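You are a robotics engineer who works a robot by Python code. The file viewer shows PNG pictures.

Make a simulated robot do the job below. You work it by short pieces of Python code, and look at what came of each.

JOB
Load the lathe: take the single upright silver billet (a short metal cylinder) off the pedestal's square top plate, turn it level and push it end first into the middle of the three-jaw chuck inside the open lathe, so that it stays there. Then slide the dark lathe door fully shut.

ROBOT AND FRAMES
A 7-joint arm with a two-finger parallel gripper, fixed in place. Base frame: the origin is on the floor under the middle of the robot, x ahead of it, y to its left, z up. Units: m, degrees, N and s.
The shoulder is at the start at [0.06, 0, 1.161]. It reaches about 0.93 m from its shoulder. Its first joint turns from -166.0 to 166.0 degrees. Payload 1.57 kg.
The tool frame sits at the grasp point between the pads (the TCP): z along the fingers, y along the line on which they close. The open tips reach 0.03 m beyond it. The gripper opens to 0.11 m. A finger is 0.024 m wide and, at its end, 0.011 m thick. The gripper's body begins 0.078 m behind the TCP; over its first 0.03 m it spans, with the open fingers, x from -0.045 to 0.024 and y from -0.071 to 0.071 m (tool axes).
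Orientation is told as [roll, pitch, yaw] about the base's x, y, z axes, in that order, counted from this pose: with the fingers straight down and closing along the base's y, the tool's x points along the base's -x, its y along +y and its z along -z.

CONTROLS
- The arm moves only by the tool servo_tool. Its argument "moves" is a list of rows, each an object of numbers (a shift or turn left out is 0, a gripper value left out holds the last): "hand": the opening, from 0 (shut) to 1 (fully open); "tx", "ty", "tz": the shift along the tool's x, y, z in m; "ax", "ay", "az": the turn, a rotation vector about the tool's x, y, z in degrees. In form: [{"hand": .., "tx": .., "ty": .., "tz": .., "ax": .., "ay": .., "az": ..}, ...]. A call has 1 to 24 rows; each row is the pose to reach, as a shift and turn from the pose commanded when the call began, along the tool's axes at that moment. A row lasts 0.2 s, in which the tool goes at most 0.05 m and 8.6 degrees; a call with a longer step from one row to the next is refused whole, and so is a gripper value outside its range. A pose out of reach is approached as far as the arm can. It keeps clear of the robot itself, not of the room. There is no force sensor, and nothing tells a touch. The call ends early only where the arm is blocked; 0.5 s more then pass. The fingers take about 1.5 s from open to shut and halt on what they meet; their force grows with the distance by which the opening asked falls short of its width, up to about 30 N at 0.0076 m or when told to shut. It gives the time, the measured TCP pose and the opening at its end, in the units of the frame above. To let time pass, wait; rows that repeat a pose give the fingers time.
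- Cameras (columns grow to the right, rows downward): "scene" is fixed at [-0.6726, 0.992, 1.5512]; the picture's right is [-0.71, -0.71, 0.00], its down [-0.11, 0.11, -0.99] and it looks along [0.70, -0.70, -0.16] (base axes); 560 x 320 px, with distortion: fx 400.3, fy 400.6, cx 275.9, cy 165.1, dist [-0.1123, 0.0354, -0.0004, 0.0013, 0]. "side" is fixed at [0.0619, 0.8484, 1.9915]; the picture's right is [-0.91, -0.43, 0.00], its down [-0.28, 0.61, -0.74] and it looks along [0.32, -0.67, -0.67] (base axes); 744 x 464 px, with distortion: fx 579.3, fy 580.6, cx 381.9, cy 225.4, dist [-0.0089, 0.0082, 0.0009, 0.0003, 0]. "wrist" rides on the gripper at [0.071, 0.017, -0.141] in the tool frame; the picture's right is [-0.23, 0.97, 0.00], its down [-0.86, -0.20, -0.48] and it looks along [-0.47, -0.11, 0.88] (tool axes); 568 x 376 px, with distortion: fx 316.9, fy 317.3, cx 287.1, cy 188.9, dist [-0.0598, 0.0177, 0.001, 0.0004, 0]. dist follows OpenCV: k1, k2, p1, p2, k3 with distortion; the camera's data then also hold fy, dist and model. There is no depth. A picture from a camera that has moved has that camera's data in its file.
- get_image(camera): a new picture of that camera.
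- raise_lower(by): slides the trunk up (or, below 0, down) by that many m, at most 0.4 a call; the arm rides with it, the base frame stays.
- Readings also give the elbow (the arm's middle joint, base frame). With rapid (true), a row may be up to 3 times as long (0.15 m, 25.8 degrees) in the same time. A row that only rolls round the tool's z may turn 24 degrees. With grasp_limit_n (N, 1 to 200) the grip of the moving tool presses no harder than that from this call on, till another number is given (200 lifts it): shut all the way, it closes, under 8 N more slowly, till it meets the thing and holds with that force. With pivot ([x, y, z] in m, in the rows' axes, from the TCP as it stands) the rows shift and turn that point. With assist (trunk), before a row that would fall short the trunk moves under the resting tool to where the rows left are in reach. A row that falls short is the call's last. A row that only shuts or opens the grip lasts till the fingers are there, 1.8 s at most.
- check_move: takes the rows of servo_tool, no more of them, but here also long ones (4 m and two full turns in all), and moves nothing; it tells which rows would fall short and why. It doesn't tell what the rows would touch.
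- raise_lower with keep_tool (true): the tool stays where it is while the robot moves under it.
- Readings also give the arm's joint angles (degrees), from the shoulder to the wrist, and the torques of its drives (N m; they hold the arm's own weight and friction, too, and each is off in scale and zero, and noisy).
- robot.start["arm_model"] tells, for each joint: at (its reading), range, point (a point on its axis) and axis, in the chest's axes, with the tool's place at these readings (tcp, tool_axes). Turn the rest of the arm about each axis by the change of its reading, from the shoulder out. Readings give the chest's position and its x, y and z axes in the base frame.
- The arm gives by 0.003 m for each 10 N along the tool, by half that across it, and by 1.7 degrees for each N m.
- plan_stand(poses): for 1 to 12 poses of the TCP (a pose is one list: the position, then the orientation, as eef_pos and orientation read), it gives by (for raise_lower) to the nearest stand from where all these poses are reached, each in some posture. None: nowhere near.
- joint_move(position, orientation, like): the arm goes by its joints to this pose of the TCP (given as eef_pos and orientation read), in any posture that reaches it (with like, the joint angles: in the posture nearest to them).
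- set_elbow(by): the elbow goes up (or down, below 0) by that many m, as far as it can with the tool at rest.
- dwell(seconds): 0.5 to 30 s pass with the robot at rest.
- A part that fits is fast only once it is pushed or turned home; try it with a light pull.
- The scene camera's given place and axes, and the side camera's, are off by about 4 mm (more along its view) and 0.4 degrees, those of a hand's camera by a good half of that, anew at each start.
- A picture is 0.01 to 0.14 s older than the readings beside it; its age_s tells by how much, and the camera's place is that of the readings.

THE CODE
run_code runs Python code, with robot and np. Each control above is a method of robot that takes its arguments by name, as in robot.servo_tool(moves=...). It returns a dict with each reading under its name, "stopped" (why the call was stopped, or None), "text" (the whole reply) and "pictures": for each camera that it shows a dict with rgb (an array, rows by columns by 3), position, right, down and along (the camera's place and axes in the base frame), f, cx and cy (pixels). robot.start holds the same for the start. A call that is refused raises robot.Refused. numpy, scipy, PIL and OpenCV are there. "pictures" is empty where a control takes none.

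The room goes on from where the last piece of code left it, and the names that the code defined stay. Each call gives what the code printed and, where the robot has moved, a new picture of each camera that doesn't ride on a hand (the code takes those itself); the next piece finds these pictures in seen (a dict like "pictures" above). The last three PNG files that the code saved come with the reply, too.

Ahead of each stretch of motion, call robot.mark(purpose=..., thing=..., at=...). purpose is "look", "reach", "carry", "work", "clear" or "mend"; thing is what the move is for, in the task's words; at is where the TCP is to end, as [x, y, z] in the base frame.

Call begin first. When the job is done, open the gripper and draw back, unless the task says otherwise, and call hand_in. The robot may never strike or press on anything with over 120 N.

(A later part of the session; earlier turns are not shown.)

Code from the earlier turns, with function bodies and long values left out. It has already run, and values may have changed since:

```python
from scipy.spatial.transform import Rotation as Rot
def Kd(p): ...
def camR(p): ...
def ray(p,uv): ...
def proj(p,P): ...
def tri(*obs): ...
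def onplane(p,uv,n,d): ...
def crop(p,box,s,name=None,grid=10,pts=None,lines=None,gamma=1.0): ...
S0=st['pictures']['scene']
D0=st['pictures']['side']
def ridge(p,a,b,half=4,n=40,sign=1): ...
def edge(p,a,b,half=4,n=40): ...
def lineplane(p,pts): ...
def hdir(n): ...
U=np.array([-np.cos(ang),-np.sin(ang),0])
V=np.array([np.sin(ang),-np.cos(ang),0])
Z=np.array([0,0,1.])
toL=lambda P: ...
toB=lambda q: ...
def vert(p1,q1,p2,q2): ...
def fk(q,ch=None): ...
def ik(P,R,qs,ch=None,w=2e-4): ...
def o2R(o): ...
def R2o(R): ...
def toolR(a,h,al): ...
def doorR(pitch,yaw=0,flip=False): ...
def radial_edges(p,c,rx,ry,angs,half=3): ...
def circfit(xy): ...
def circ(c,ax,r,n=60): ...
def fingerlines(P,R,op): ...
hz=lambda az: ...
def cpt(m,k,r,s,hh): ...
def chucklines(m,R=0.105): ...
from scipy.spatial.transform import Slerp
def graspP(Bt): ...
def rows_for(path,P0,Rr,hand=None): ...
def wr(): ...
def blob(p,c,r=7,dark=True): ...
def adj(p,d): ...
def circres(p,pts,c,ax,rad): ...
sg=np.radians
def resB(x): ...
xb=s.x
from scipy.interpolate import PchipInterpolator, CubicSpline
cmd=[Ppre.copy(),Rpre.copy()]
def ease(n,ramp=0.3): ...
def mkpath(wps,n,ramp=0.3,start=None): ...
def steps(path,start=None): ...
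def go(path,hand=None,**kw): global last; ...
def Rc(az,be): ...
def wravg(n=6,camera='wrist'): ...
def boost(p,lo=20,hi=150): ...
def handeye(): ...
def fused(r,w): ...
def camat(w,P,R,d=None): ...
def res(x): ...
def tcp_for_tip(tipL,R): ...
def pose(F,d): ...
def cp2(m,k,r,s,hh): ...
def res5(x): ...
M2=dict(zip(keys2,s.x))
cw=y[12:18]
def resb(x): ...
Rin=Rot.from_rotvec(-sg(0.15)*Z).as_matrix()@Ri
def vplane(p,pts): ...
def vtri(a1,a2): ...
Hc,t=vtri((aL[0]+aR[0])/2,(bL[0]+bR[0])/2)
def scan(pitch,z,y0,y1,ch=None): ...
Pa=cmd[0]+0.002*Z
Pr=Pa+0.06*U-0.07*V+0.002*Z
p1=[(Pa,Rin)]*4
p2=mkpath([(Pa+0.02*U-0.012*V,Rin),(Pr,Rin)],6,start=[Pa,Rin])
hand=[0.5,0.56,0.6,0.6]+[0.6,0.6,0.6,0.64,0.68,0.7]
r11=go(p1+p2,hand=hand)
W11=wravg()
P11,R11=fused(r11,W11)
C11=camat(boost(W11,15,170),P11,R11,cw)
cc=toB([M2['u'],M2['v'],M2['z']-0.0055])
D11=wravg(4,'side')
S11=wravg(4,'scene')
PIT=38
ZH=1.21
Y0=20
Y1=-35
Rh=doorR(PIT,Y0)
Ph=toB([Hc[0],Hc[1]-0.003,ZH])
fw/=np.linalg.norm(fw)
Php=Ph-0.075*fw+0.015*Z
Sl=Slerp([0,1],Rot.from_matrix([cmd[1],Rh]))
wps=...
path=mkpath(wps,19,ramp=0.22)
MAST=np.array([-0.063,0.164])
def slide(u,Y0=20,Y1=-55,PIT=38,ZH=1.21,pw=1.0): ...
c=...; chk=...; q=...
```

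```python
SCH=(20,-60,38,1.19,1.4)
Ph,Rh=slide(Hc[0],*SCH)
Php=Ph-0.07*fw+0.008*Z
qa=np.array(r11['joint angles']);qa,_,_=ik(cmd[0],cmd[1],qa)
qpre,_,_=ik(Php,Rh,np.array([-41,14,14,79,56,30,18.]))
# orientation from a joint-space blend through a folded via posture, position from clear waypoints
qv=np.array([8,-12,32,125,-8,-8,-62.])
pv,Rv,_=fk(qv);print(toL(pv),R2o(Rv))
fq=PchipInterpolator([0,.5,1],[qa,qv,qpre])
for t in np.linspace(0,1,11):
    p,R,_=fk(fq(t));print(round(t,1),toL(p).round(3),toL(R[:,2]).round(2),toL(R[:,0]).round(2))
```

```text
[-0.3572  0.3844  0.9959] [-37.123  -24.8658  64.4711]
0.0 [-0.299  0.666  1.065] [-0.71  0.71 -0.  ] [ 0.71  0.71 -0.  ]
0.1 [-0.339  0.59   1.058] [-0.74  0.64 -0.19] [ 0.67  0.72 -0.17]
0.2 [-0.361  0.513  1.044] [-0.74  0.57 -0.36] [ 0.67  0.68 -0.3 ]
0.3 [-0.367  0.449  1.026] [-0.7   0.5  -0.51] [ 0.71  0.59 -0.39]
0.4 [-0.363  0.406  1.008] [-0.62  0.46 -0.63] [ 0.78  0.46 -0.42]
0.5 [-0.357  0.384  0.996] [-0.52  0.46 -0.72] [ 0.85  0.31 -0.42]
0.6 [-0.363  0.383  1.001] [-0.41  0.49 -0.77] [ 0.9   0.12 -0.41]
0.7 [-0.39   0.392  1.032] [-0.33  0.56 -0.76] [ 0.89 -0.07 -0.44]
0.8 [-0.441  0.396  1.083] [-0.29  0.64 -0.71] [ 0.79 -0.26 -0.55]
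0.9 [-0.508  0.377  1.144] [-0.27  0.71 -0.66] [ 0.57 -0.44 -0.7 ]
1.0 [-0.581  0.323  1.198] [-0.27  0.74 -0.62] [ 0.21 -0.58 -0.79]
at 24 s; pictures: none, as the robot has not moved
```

```python
def dR(p,y,roll): return doorR(p,y)@Rot.from_rotvec([0,0,sg(roll)]).as_matrix()
print([np.degrees(Rot.from_matrix(dR(0,45,r).T@cmd[1]).magnitude()).round(1) for r in(90,-90)])
sr=90 if Rot.from_matrix(dR(0,45,90).T@cmd[1]).magnitude()<0.1 else -90
wps=[(toB([-0.305,0.56,1.105]),dR(17,41,sr*0.85)),(toB([-0.365,0.42,1.165]),dR(32,33,sr*0.5)),(toB([-0.48,0.325,1.195]),dR(37,24,sr*0.15)),(Php+0.01*U,Rh),(Ph-0.03*fw+0.002*Z,Rh),(Ph,Rh)]
path=mkpath(wps,23,ramp=0.22);print(steps(path).max(0))
q=qa.copy()
for p,R in path:
    q,e,ea=ik(p,R,q)
    tips=[toL(p+R@[xx,s*yy,zz]) for s in(-1,1) for xx in(-.012,.012) for yy in(.04,.051) for zz in (0.03,0,-0.03)]
    print(toL(p).round(3),'d_handle',round(min(np.linalg.norm(t[:2]-Hc[:2]) for t in tips)-0.015,3),'d_edge',round(min(np.linalg.norm(t[:2]-[-0.495,0.466]) for t in tips),3),q.round(0),round(e,4),round(ea,1))
chk=path[1::2]+[path[-1]]+[slide(u,*SCH) for u in np.linspace(Hc[0],0.135,12)[1:]]
pe,Re=slide(0.11,*SCH);chk.append((pe-0.09*Re[:,2],Re))
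print(len(chk),robot.check_move(moves=rows_for(chk,*cmd))['text'])
```

```text
[np.float64(180.0), np.float64(0.1)]
[0.0409 8.5062]
[-0.299  0.661  1.067] d_handle 0.38 d_edge 0.264 [  43.   28.   39.   79.  -58.  -38. -134.] 0.0 0.0
[-0.298  0.646  1.072] d_handle 0.368 d_edge 0.253 [  42.   23.   39.   85.  -55.  -37. -131.] 0.0 0.0
[-0.298  0.623  1.081] d_handle 0.351 d_edge 0.235 [  41.   16.   38.   93.  -49.  -35. -125.] 0.0 0.0
[-0.299  0.595  1.091] d_handle 0.33 d_edge 0.213 [  38.    7.   36.  102.  -42.  -32. -116.] 0.0 0.0
[-0.304  0.566  1.103] d_handle 0.308 d_edge 0.19 [  35.   -0.   33.  110.  -34.  -29. -106.] 0.0 0.0
[-0.311  0.539  1.114] d_handle 0.286 d_edge 0.169 [ 30.  -6.  31. 116. -27. -26. -94.] 0.0 0.0
[-0.318  0.513  1.125] d_handle 0.264 d_edge 0.151 [ 25. -12.  28. 121. -18. -23. -82.] 0.0 0.0
[-0.326  0.487  1.137] d_handle 0.244 d_edge 0.136 [ 18. -17.  26. 125. -10. -17. -70.] 0.0 0.0
[-0.336  0.463  1.147] d_handle 0.224 d_edge 0.124 [ 11. -21.  23. 127.  -1. -12. -58.] 0.0 0.0
[-0.348  0.441  1.157] d_handle 0.205 d_edge 0.114 [  4. -23.  22. 128.   6.  -6. -47.] 0.0 0.0
[-0.364  0.421  1.165] d_handle 0.184 d_edge 0.106 [ -4. -24.  21. 127.  14.  -1. -36.] 0.0 0.0
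[-0.382  0.403  1.172] d_handle 0.162 d_edge 0.1 [-11. -23.  20. 125.  21.   3. -27.] 0.0 0.0
[-0.401  0.386  1.178] d_handle 0.141 d_edge 0.099 [-18. -21.  20. 122.  27.   7. -18.] 0.0 0.0
[-0.421  0.369  1.184] d_handle 0.121 d_edge 0.092 [-24. -18.  19. 119.  33.  11.  -9.] 0.0 0.0
[-0.442  0.352  1.189] d_handle 0.103 d_edge 0.09 [-30. -15.  19. 115.  39.  14.  -1.] 0.0 0.0
[-0.463  0.336  1.193] d_handle 0.088 d_edge 0.092 [-34. -11.  19. 110.  43.  18.   6.] 0.0 0.0
[-0.487  0.321  1.195] d_handle 0.077 d_edge 0.098 [-38.  -6.  18. 105.  47.  21.  13.] 0.0 0.0
[-0.527  0.313  1.197] d_handle 0.059 d_edge 0.104 [-41.   3.  17.  95.  51.  24.  20.] 0.0 0.0
[-0.565  0.319  1.198] d_handle 0.043 d_edge 0.106 [-41.  12.  15.  86.  53.  27.  23.] 0.0 0.0
[-0.585  0.343  1.195] d_handle 0.029 d_edge 0.093 [-38.  17.  14.  80.  52.  27.  21.] 0.0 0.0
[-0.598  0.367  1.191] d_handle 0.024 d_edge 0.084 [-35.  21.  13.  76.  50.  27.  19.] 0.0 0.0
[-0.604  0.383  1.19 ] d_handle 0.024 d_edge 0.08 [-33.  23.  12.  74.  49.  27.  18.] 0.0 0.0
[-0.605  0.389  1.19 ] d_handle 0.024 d_edge 0.079 [-33.  23.  12.  73.  48.  27.  18.] 0.0 0.0
24 every row is in reach
at 24 s; pictures: scene, side
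```

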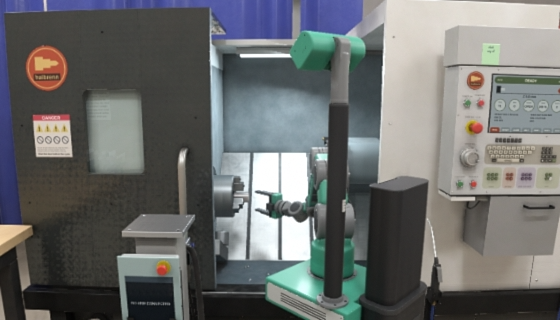

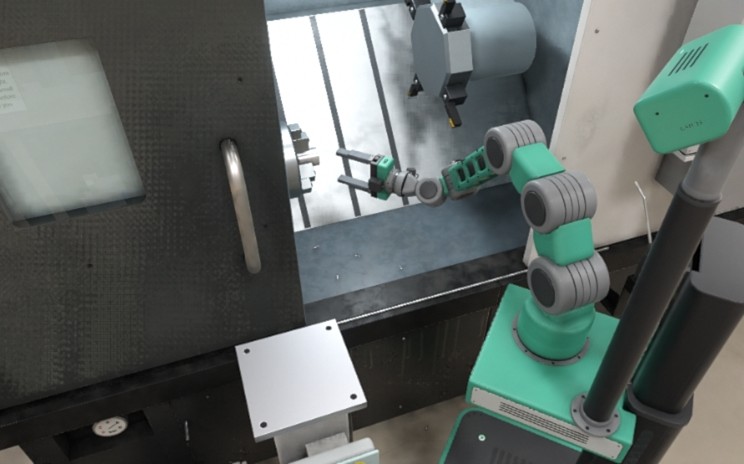

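```python
path=mkpath(wps,24,ramp=0.22);print(steps(path).max(0))
robot.mark(purpose='reach',thing='lathe door handle',at=[float(x) for x in Ph])
r12=go(path,hand=0.72)
W12=wravg(3);P12,R12=fused(r12,W12);C12=camat(W12,P12,R12,cw)
hl=[proj(C12,circ(toB([Hc[0],Hc[1],z]),Z,0.015)) for z in (1.12,1.16,1.2,1.24)]
crop(C12,(0,0,568,376),2,'a.png',grid=0,lines=hl)
D12=seen['side'] if False else wravg(2,'side');crop(D12,(190,120,400,330),4,'b.png',grid=0)
```

```text
[0.0411 8.1301]
clock: 28.9
eef_pos: [0.7032, 0.1514, 1.1898]
orientation: [0.0, -52.0, -25.4]
opening: 0.079
joint angles: [-32.5, 22.9, 13.2, 72.7, 48.2, 26.6, 17.7]
joint torques: [-1.02, -26.21, -19.38, -8.8, 0.45, -0.87, -0.04]
elbow: [0.2129, 0.0971, 1.4145]
joints allow a turn about the tool's z of: [150.0, -190.0]
trunk travel left (down, up): [-0.573, 0.017]
chest position: [0.0004, -0.0005, 1.1656]
chest axes: [[1.0, 0.0, -0.0002], [0.0, 1.0, -0.0001], [0.0002, 0.0001, 1.0]]
L [-0.6058  0.3879  1.1898] err L [-0.0005 -0.0011 -0.0002] rot err [-0.    0.   -0.18]
at 29 s; pictures: scene, side, a.png, b.png
```

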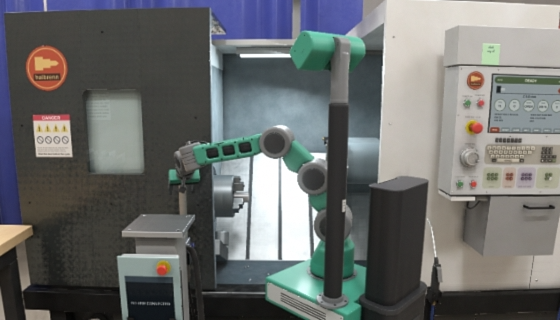

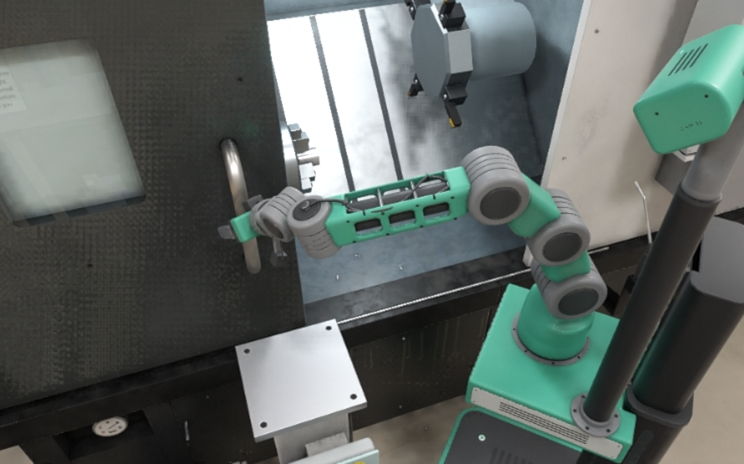

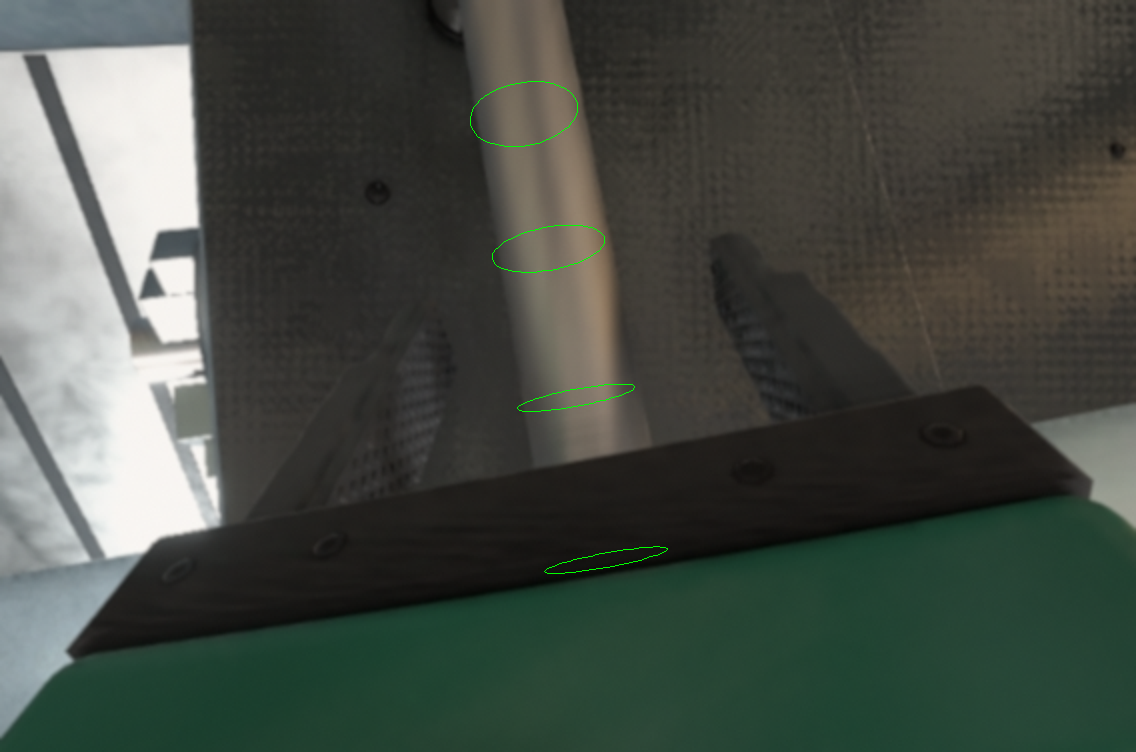

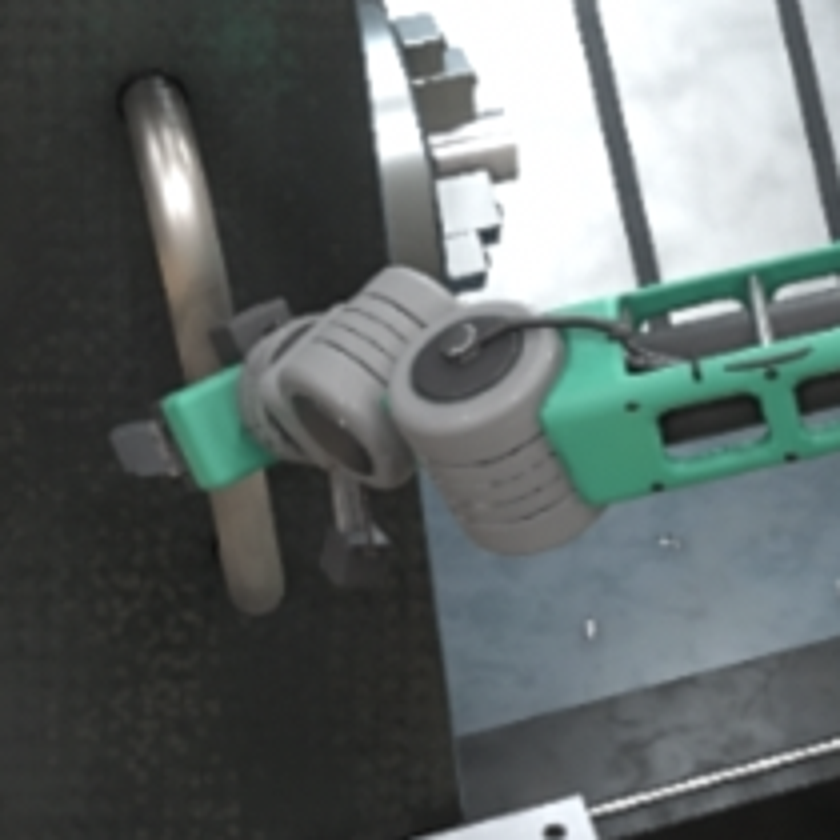

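```python
us=Hc[0]+0.665*ease(23,0.25)
path=[(cmd[0].copy(),cmd[1].copy())]+[slide(u,*SCH) for u in us];print(steps(path).max(0))
c=robot.check_move(moves=rows_for(path,*cmd));print(c['text'])
if 'every row' in c['text']:
    robot.mark(purpose='work',thing='lathe door',at=[float(x) for x in slide(0.105,*SCH)[0]])
    r13=go(path,hand=0.0)
    W13=wravg(3);crop(W13,(0,0,568,376),2,'a.png',grid=0,gamma=0.7)
```

```text
[0.0353 5.0854]
every row is in reach
clock: 35.1
eef_pos: [0.2385, -0.3183, 1.1902]
orientation: [0.0, -52.0, -98.6]
opening: 0.0296
joint angles: [15.2, -31.7, 21.4, 128.1, 64.8, 30.1, 32.5]
joint torques: [2.92, -4.63, -10.63, -5.17, 4.36, 0.31, 0.15]
elbow: [-0.0074, 0.0204, 1.4629]
joints allow a turn about the tool's z of: [140.0, -200.0]
trunk travel left (down, up): [-0.573, 0.017]
chest position: [0.0012, 0.0004, 1.1648]
chest axes: [[1.0, -0.0001, -0.0013], [0.0001, 1.0, -0.0001], [0.0013, 0.0001, 1.0]]
L [0.0549 0.3939 1.1902] err L [-0.0048  0.005   0.0002] rot err [ 0.   -0.    1.08]
at 35 s; pictures: scene, side, a.png
```

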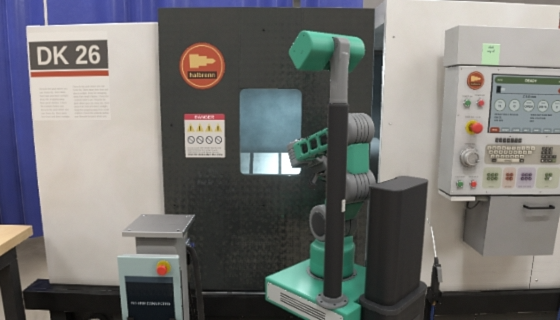

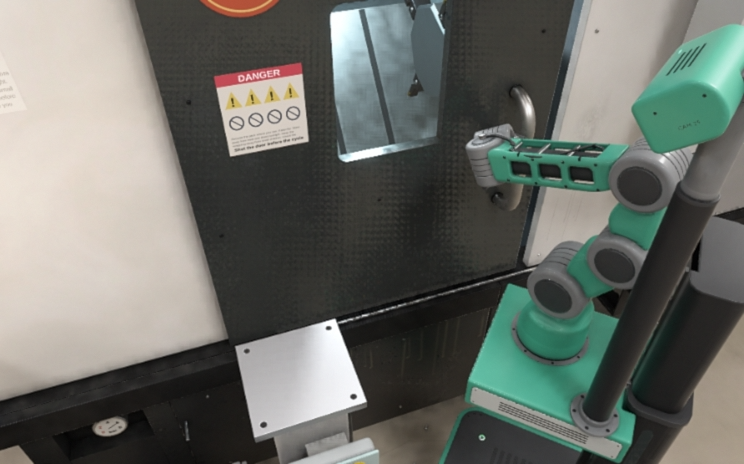

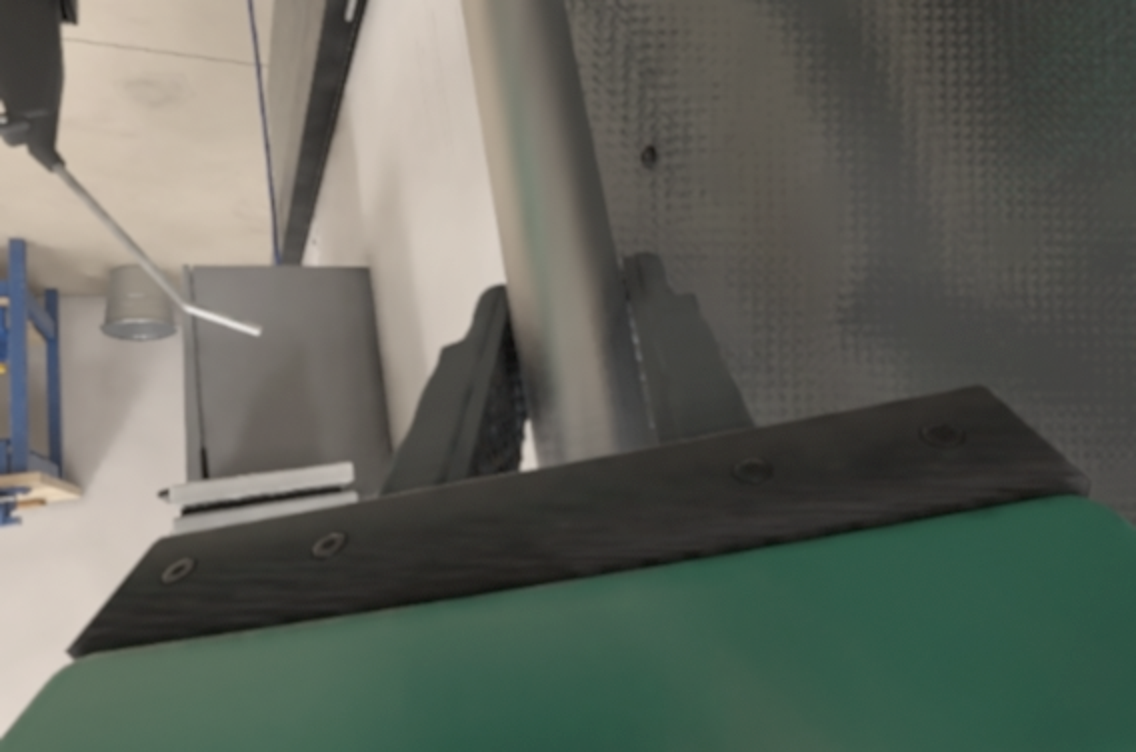

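```python
D13=adj(wravg(6,'side'),xb[:6]);S13=adj(wravg(6,'scene'),xb[6:12])
crop(D13,(490,0,610,130),8,'a.png',grid=10,gamma=0.6)
crop(S13,(345,0,410,185),6,'b.png',grid=10,gamma=0.6)
crop(D13,(480,190,580,300),8,'c.png',grid=10,gamma=0.6)
```

```text
at 35 s; pictures: a.png, b.png, c.png
```

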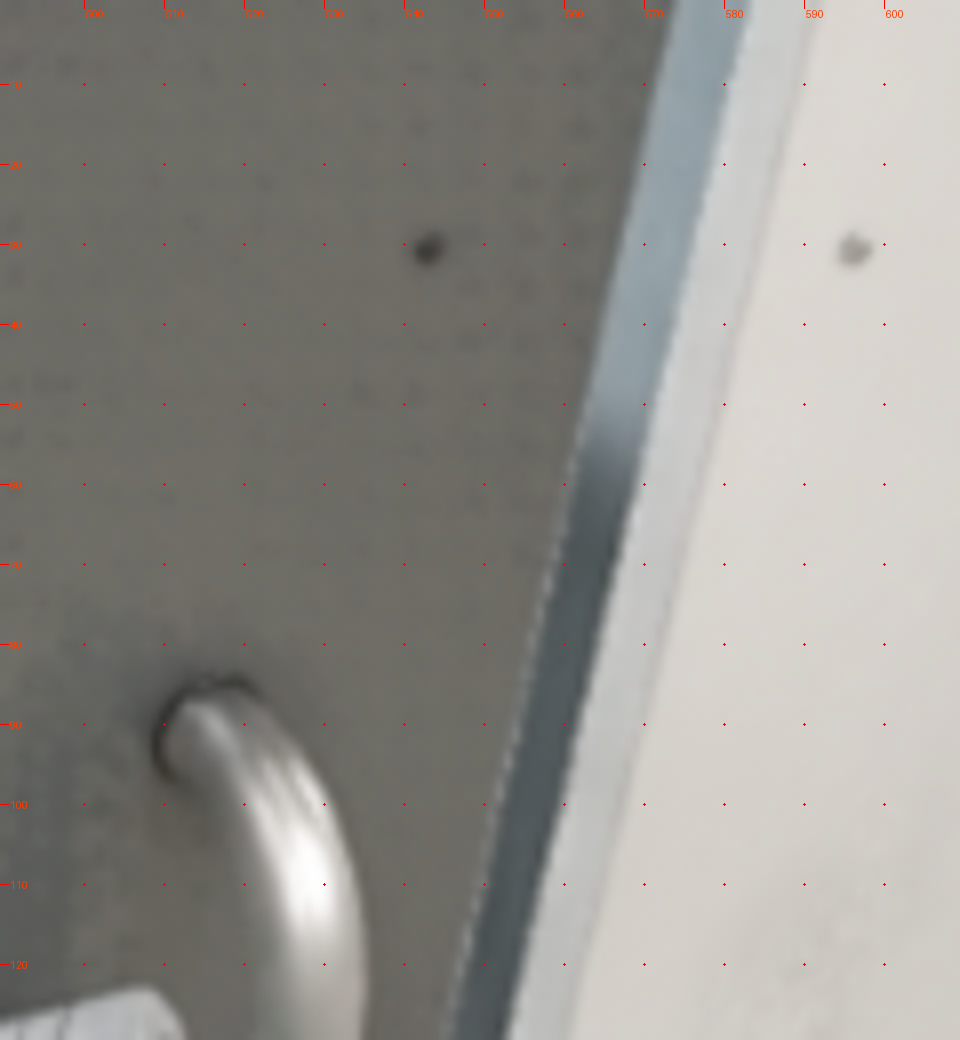

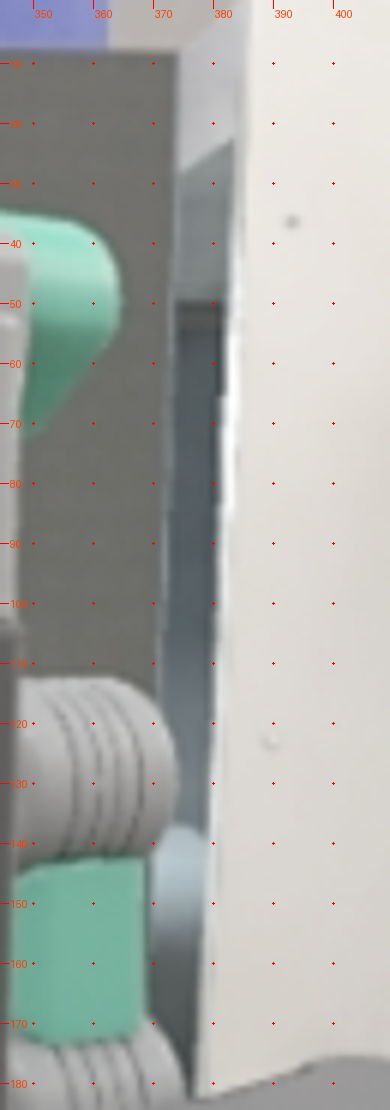

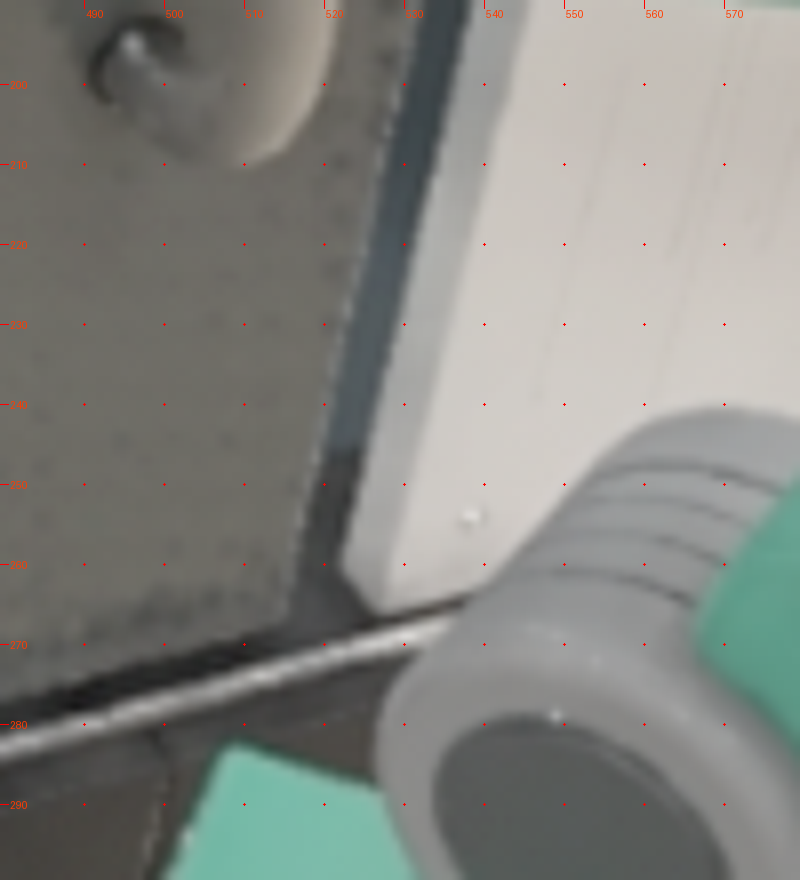

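```python
for v in (0.466,0.472):
    print('v',v,'side door',toL(onplane(D13,(567.3,30),V,v)),'jamb front',toL(onplane(D13,(584.7,30),V,v)),'scene door',toL(onplane(S13,(372.7,80),V,v)),'jamb front',toL(onplane(S13,(383.8,80),V,v)))
print('dot moved',toL(onplane(D13,(543,30.7),V,0.467))-toL(onplane(D13,(239.8,79),V,0.467)))
print('cmd',toL(cmd[0]))
```

```text
v 0.466 side door [0.1588 0.466  1.4612] jamb front [0.2056 0.466  1.4545] scene door [0.1675 0.466  1.6216] jamb front [0.2131 0.466  1.6221]
v 0.472 side door [0.1635 0.472  1.4581] jamb front [0.2105 0.472  1.4514] scene door [0.1689 0.472  1.6219] jamb front [0.2147 0.472  1.6224]
dot moved [ 0.6548  0.     -0.0005]
cmd [0.0597 0.389  1.19  ]
at 35 s; pictures: none, as the robot has not moved
```

```python
u0=toL(cmd[0])[0]
path=[slide(u,*SCH) for u in u0+0.054*ease(6,0.4)];print(steps(path).max(0))
c=robot.check_move(moves=rows_for(path,*cmd));print(c['text'])
if 'every row' in c['text']:
    robot.mark(purpose='work',thing='lathe door',at=[float(x) for x in path[-1][0]])
    r14=go(path,hand=0.0)
    D14=adj(wravg(6,'side'),xb[:6]);S14=adj(wravg(6,'scene'),xb[6:12])
    crop(D14,(500,0,620,130),8,'a.png',grid=10,gamma=0.6)
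    crop(S14,(345,0,410,185),6,'b.png',grid=10,gamma=0.6)
    d=blob(D14,(560,28),8);print(d,'dot moved',toL(onplane(D14,d,V,0.467))-toL(onplane(D14,(239.8,79),V,0.467)))
```

```text
[0.0126 2.0043]
every row is in reach
clock: 36.6
eef_pos: [0.2093, -0.3491, 1.191]
orientation: [0.0, -51.7, -104.0]
opening: 0.0297
joint angles: [26.0, -30.3, 21.7, 126.6, 60.4, 28.2, 31.6]
joint torques: [12.34, -7.74, -9.84, -2.3, 10.29, -0.61, 0.01]
elbow: [-0.0006, 0.0301, 1.4651]
joints allow a turn about the tool's z of: [140.0, -200.0]
trunk travel left (down, up): [-0.573, 0.017]
chest position: [0.005, 0.0017, 1.17]
chest axes: [[1.0, 0.0021, -0.0037], [-0.0021, 1.0, -0.0017], [0.0037, 0.0018, 1.0]]
L [0.0973 0.3952 1.191 ] err L [-0.0164  0.0063  0.001 ] rot err [-0.15  0.26  1.22]
[559.0876  28.5166] dot moved [ 0.6954  0.     -0.0014]
at 37 s; pictures: scene, side, a.png, b.png
```

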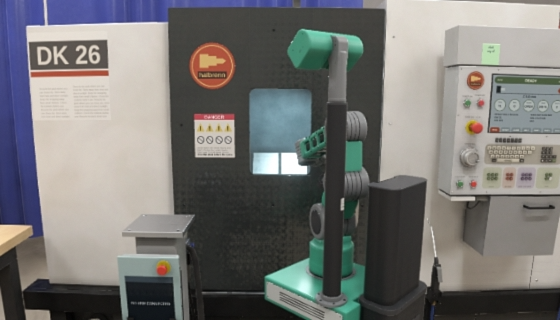

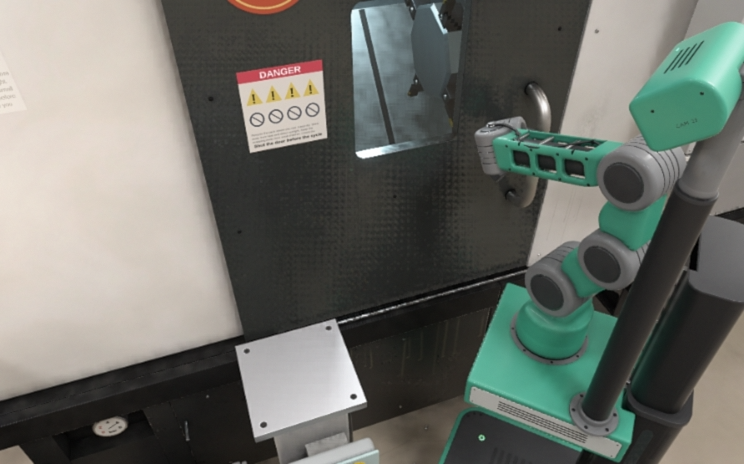

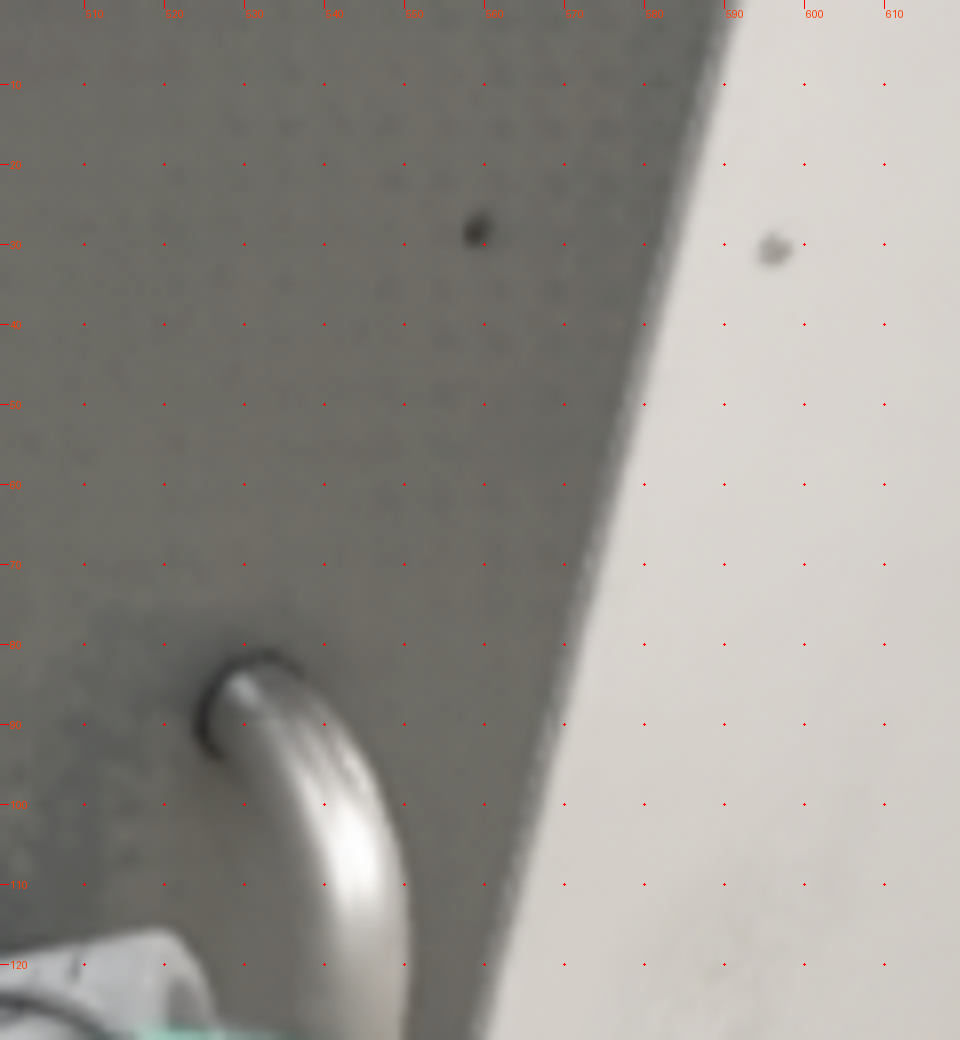

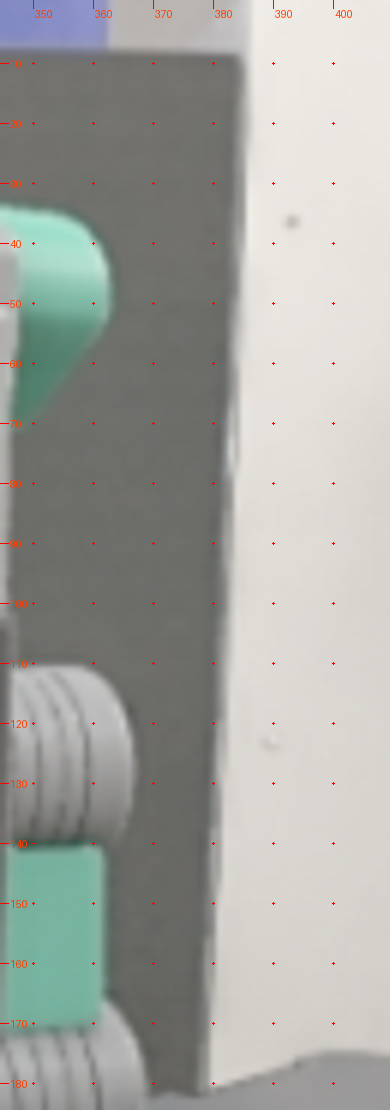

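```python
Rrel=doorR(38,-59);Prel=toB([0.100,0.394,1.1905])
f2=Rrel[:,2].copy();f2[2]=0;f2/=np.linalg.norm(f2)
p1=[(cmd[0]+(Prel-cmd[0])*k,Slerp([0,1],Rot.from_matrix([cmd[1],Rrel]))(k).as_matrix()) for k in(0.5,1,1,1,1,1)]
Pfin=toB([-0.06,0.315,1.235]);Rfin=doorR(44,-42)
p2=mkpath([(Prel-0.055*f2+0.008*Z,doorR(38,-57)),(Pfin,Rfin)],9,ramp=0.35,start=[Prel,Rrel])
hand=[0,0,0.4,0.5,0.5,0.5]+[0.5,0.5,0.5,0.55,0.65,0.78,0.9,1,1]
q=np.array(r14['joint angles']);HB=np.array([0.090,0.392])
for (p,R),hv in zip((p1+p2)[5:],hand[5:]):
    q,e,ea=ik(p,R,q);w=hv*0.055
    tips=[toL(p+R@[xx,s*yy,zz]) for s in(-1,1) for xx in(-.012,.012) for yy in(w,w+.014) for zz in np.linspace(-.06,.03,7)]
    print(toL(p).round(3),'bar',round(min(np.linalg.norm(t[:2]-HB) for t in tips)-0.015,3),'door',round(0.466-max(t[1] for t in tips),3),q.round(0),round(e,4),'mast',np.linalg.norm(fk(q)[2][3][:2]-MAST).round(3))
print(steps(p1+p2).max(0),robot.check_move(moves=rows_for(p1+p2,*cmd))['text'])
```

```text
[0.1   0.394 1.19 ] bar 0.009 door 0.02 [ 25. -30.  22. 126.  62.  29.  32.] 0.0 mast 0.152
[0.094 0.39  1.191] bar 0.009 door 0.024 [ 23. -30.  21. 127.  63.  29.  32.] 0.0 mast 0.152
[0.079 0.381 1.194] bar 0.009 door 0.034 [ 18. -32.  21. 128.  67.  31.  33.] 0.0 mast 0.151
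[0.057 0.368 1.198] bar 0.012 door 0.047 [ 11. -33.  20. 129.  72.  34.  33.] 0.0 mast 0.155
[0.033 0.355 1.203] bar 0.031 door 0.057 [  3. -33.  20. 130.  77.  37.  33.] 0.0 mast 0.163
[0.009 0.344 1.21 ] bar 0.053 door 0.064 [ -4. -34.  18. 130.  81.  40.  32.] 0.0 mast 0.173
[-0.015  0.333  1.218] bar 0.075 door 0.07 [-11. -26.   2. 138.  84.  43.  32.] 0.0 mast 0.185
[-0.038  0.323  1.226] bar 0.095 door 0.076 [-14. -20. -13. 145.  84.  45.  30.] 0.0055 mast 0.192
[-0.054  0.317  1.232] bar 0.108 door 0.08 [-17. -21. -13. 143.  84.  46.  28.] 0.0091 mast 0.198
[-0.06   0.315  1.235] bar 0.113 door 0.083 [-17. -22. -13. 143.  84.  47.  27.] 0.0102 mast 0.2
[0.0275 4.0211] would fall short: row 13, 14, 15 (row 13: joint 4, 5 at its end (1 is at the shoulder); short by 0.019 m and 3.0 degrees; no clear posture reaches the last pose from here; it does with the tool turned by [15.0, 1.0, 0.0] degrees about the base axes; with assist the robot looks for a place from which the rows are in reach)
at 37 s; pictures: scene, side
```

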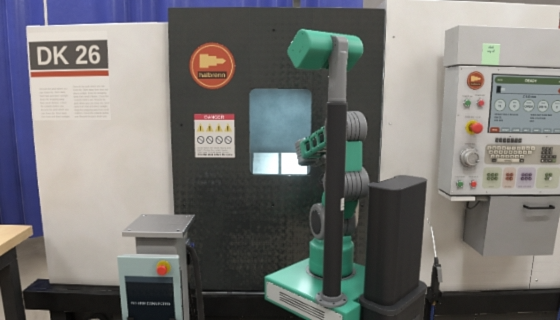

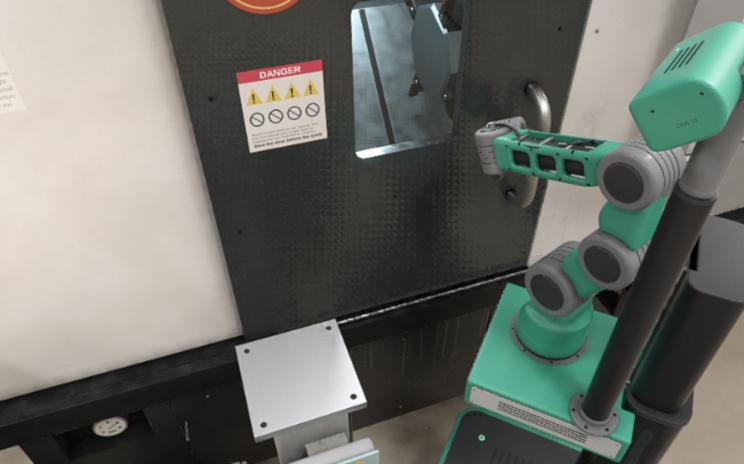

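```python
for pos,pit,yaw in [((-0.05,0.32,1.2),52,-25),((-0.06,0.32,1.19),56,-25),((-0.07,0.33,1.2),50,-20)]:
    Pfin=toB(pos);Rfin=doorR(pit,yaw)
    p2=mkpath([(Prel-0.055*f2+0.002*Z,doorR(41,-54)),(Pfin,Rfin)],9,ramp=0.35,start=[Prel,Rrel])
    q=np.array(r14['joint angles']);Q=[];bar=[];dr=[]
    for (p,R),hv in zip((p1+p2)[5:],hand[5:]):
        q,e,ea=ik(p,R,q);w=hv*0.055;Q.append(q)
        tips=[toL(p+R@[xx,s*yy,zz]) for s in(-1,1) for xx in(-.012,.012) for yy in(w,w+.014) for zz in np.linspace(-.06,.03,7)]
        body=[toL(p+R@[-0.045,s*0.075,zz]) for s in(-1,1) for zz in(-0.078,-0.11,-0.15)]
        bar.append(min(np.linalg.norm(t[:2]-HB) for t in tips)-0.015);dr.append(0.466-max(t[1] for t in tips+body))
    print(pos,pit,yaw,np.max(Q,0).round(0),np.min(Q,0).round(0),np.round(bar,3),np.round(dr,3),steps(p1+p2).max(0),robot.check_move(moves=rows_for(p1+p2,*cmd))['text'][:60])
```

```text
(-0.05, 0.32, 1.2) 52 -25 [ 25. -30.  22. 138.  72.  49.  32.] [ -8. -49.  12. 126.  62.  29.  16.] [0.009 0.009 0.01  0.019 0.037 0.057 0.073 0.082 0.085 0.085] [0.02  0.025 0.038 0.053 0.063 0.072 0.079 0.085 0.089 0.092] [0.0287 6.4212] would fall short: row 14, 15 (row 14: the arm would meet the
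(-0.06, 0.32, 1.19) 56 -25 [ 25. -30.  22. 136.  71.  52.  32.] [ -6. -48.  13. 126.  60.  29.  18.] [0.009 0.009 0.01  0.02  0.04  0.061 0.078 0.088 0.092 0.093] [0.02  0.026 0.039 0.054 0.065 0.073 0.08  0.087 0.09  0.093] [0.0297 6.6691] every row is in reach
(-0.07, 0.33, 1.2) 50 -20 [ 25. -30.  22. 138.  72.  46.  32.] [-11. -49.  13. 126.  62.  29.  16.] [0.009 0.009 0.01  0.021 0.041 0.063 0.077 0.085 0.087 0.089] [0.02  0.026 0.04  0.054 0.065 0.072 0.078 0.082 0.084 0.086] [0.0305 7.1724] would fall short: row 14, 15 (row 14: the arm would meet the
at 37 s; pictures: scene, side
```

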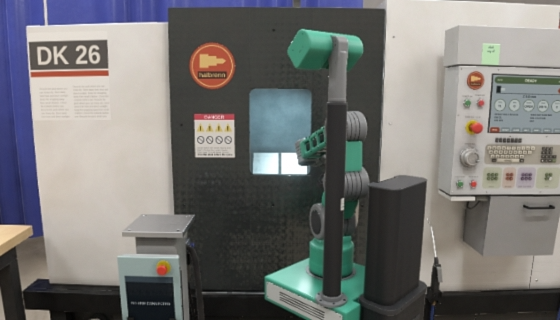

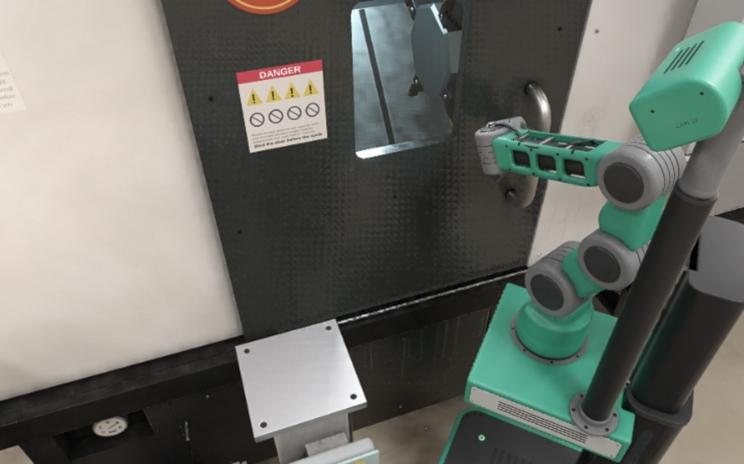

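```python
Pfin=toB((-0.07,0.32,1.175));Rfin=doorR(61,-27)
p2=mkpath([(Prel-0.055*f2-0.002*Z,doorR(42,-54)),(Pfin,Rfin)],9,ramp=0.35,start=[Prel,Rrel])
q=np.array(r14['joint angles']);Q=[];bar=[];dr=[]
for (p,R),hv in zip((p1+p2)[5:],hand[5:]):
    q,e,ea=ik(p,R,q);w=hv*0.055;Q.append(q)
    tips=[toL(p+R@[xx,s*yy,zz]) for s in(-1,1) for xx in(-.012,.012) for yy in(w,w+.014) for zz in np.linspace(-.06,.03,7)]
    body=[toL(p+R@[-0.045,s*yy,zz]) for s in(-1,1) for yy in (0,0.04,0.075) for zz in(-0.078,-0.11,-0.15)]
    bar.append(min(np.linalg.norm(t[:2]-HB) for t in tips+body)-0.015);dr.append(0.466-max(t[1] for t in tips+body))
c=robot.check_move(moves=rows_for(p1+p2,*cmd))['text']
print(np.max(Q,0).round(0),np.min(Q,0).round(0),np.round(bar,3),np.round(dr,3),steps(p1+p2).max(0),c)
if 'every row' in c and min(bar)>0.005:
    robot.mark(purpose='clear',thing='lathe door',at=[float(x) for x in Pfin])
    r15=go(p1+p2,hand=hand)
    D15=adj(wravg(6,'side'),xb[:6]);S15=adj(wravg(6,'scene'),xb[6:12])
    crop(D15,(500,0,620,130),6,'a.png',grid=10,gamma=0.6)
    crop(S15,(230,0,410,200),5,'b.png',grid=0,gamma=0.7)
    d=blob(D15,(560,28),8);print(d,'dot moved',toL(onplane(D15,d,V,0.467))-toL(onplane(D15,(239.8,79),V,0.467)))
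    crop(wravg(2),(0,0,568,376),2,'c.png',grid=0,gamma=0.7)
```

```text
[ 25. -30.  22. 134.  67.  55.  32.] [ -2. -45.  15. 126.  52.  29.  22.] [0.009 0.009 0.01  0.02  0.042 0.065 0.084 0.096 0.102 0.104] [0.02  0.026 0.039 0.054 0.065 0.074 0.081 0.087 0.09  0.092] [0.0305 6.6031] every row is in reach
clock: 40.6
eef_pos: [0.2631, -0.1902, 1.1774]
orientation: [-0.4, -32.9, -77.0]
opening: 0.1099
joint angles: [-1.8, -45.0, 15.2, 135.3, 59.3, 51.4, 24.2]
joint torques: [-0.98, 1.57, -8.58, -8.67, 0.5, -0.49, -0.05]
elbow: [-0.0969, -0.0049, 1.4334]
joints allow a turn about the tool's z of: [0.0, -190.0]
trunk travel left (down, up): [-0.576, 0.014]
chest position: [0.0006, 0.0, 1.1696]
chest axes: [[1.0, 0.0, 0.0001], [0.0, 1.0, -0.0001], [-0.0001, 0.0001, 1.0]]
stopped in row 15: the arm was blocked (arm near the robot's body); the commanded pose is now the measured one
L [-0.0528  0.3203  1.1774] err L [0.0172 0.0003 0.0024] rot err [ 3.23 -2.21 -4.98]
STOPPED stopped in row 15: the arm was blocked (arm near the robot's body); the commanded pose is now the measured one
[559.1199  28.4653] dot moved [ 0.6955  0.     -0.0013]
at 41 s; pictures: scene, side, a.png, b.png, c.png
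```

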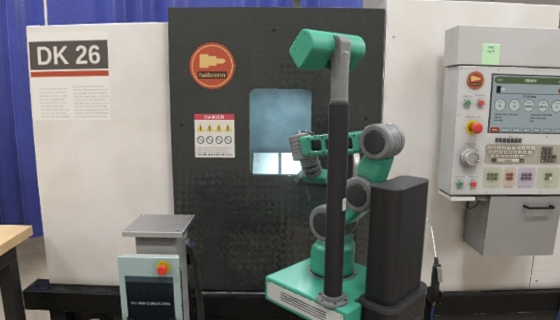

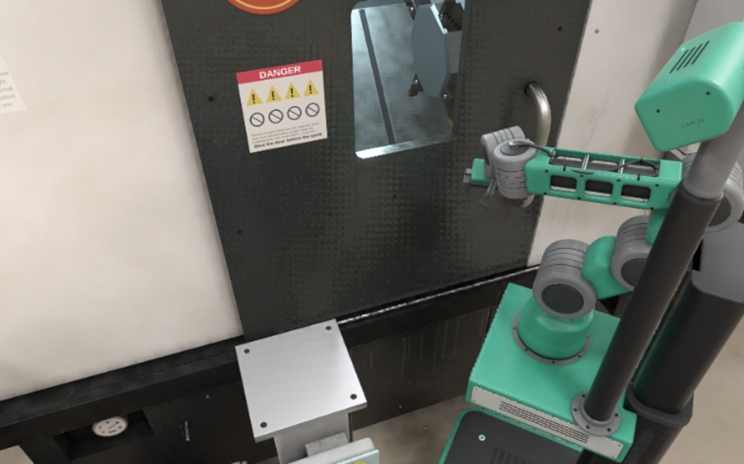

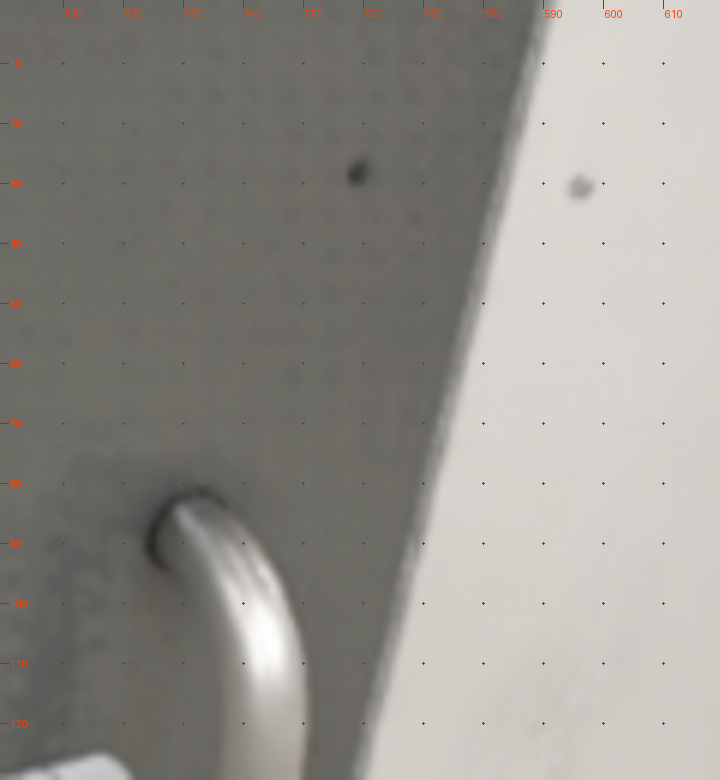

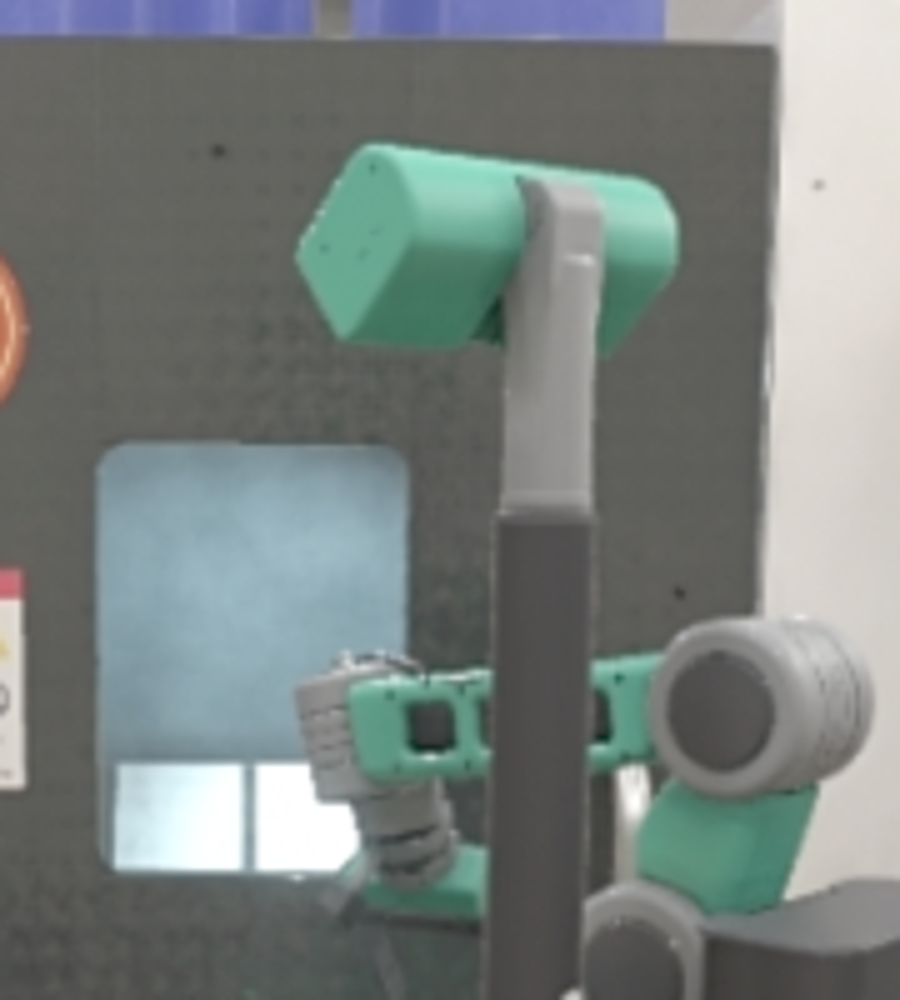

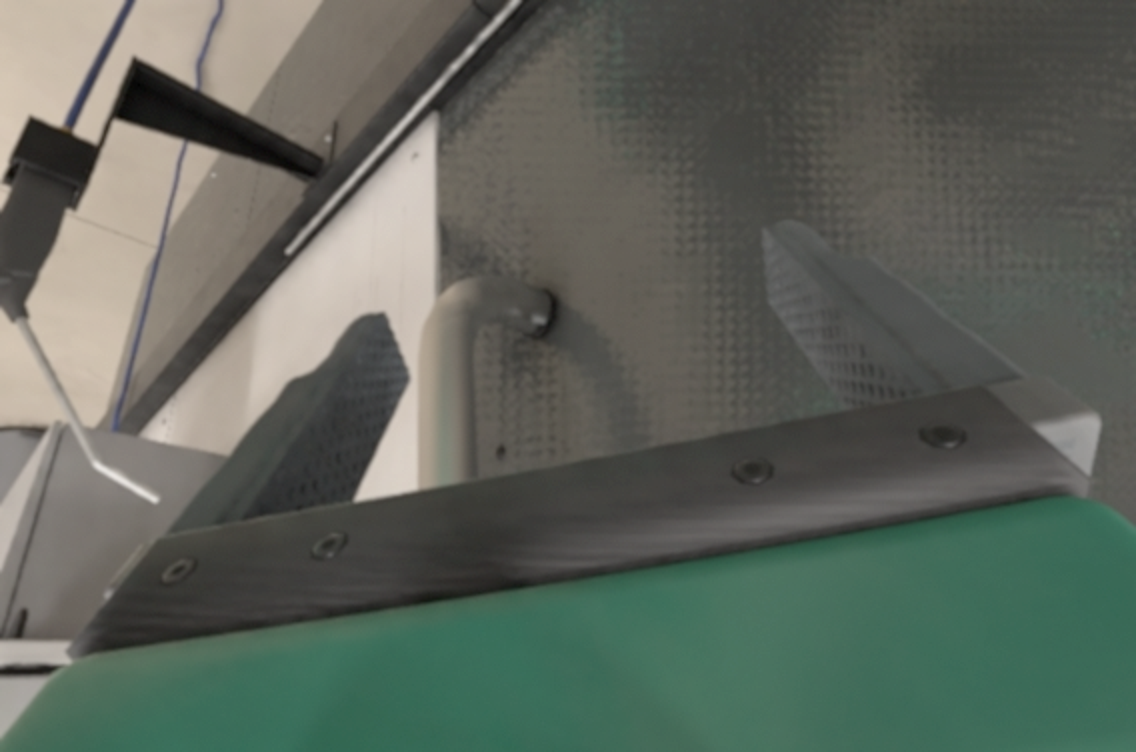

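Request:
hand_in()

```text
Handed in.
```

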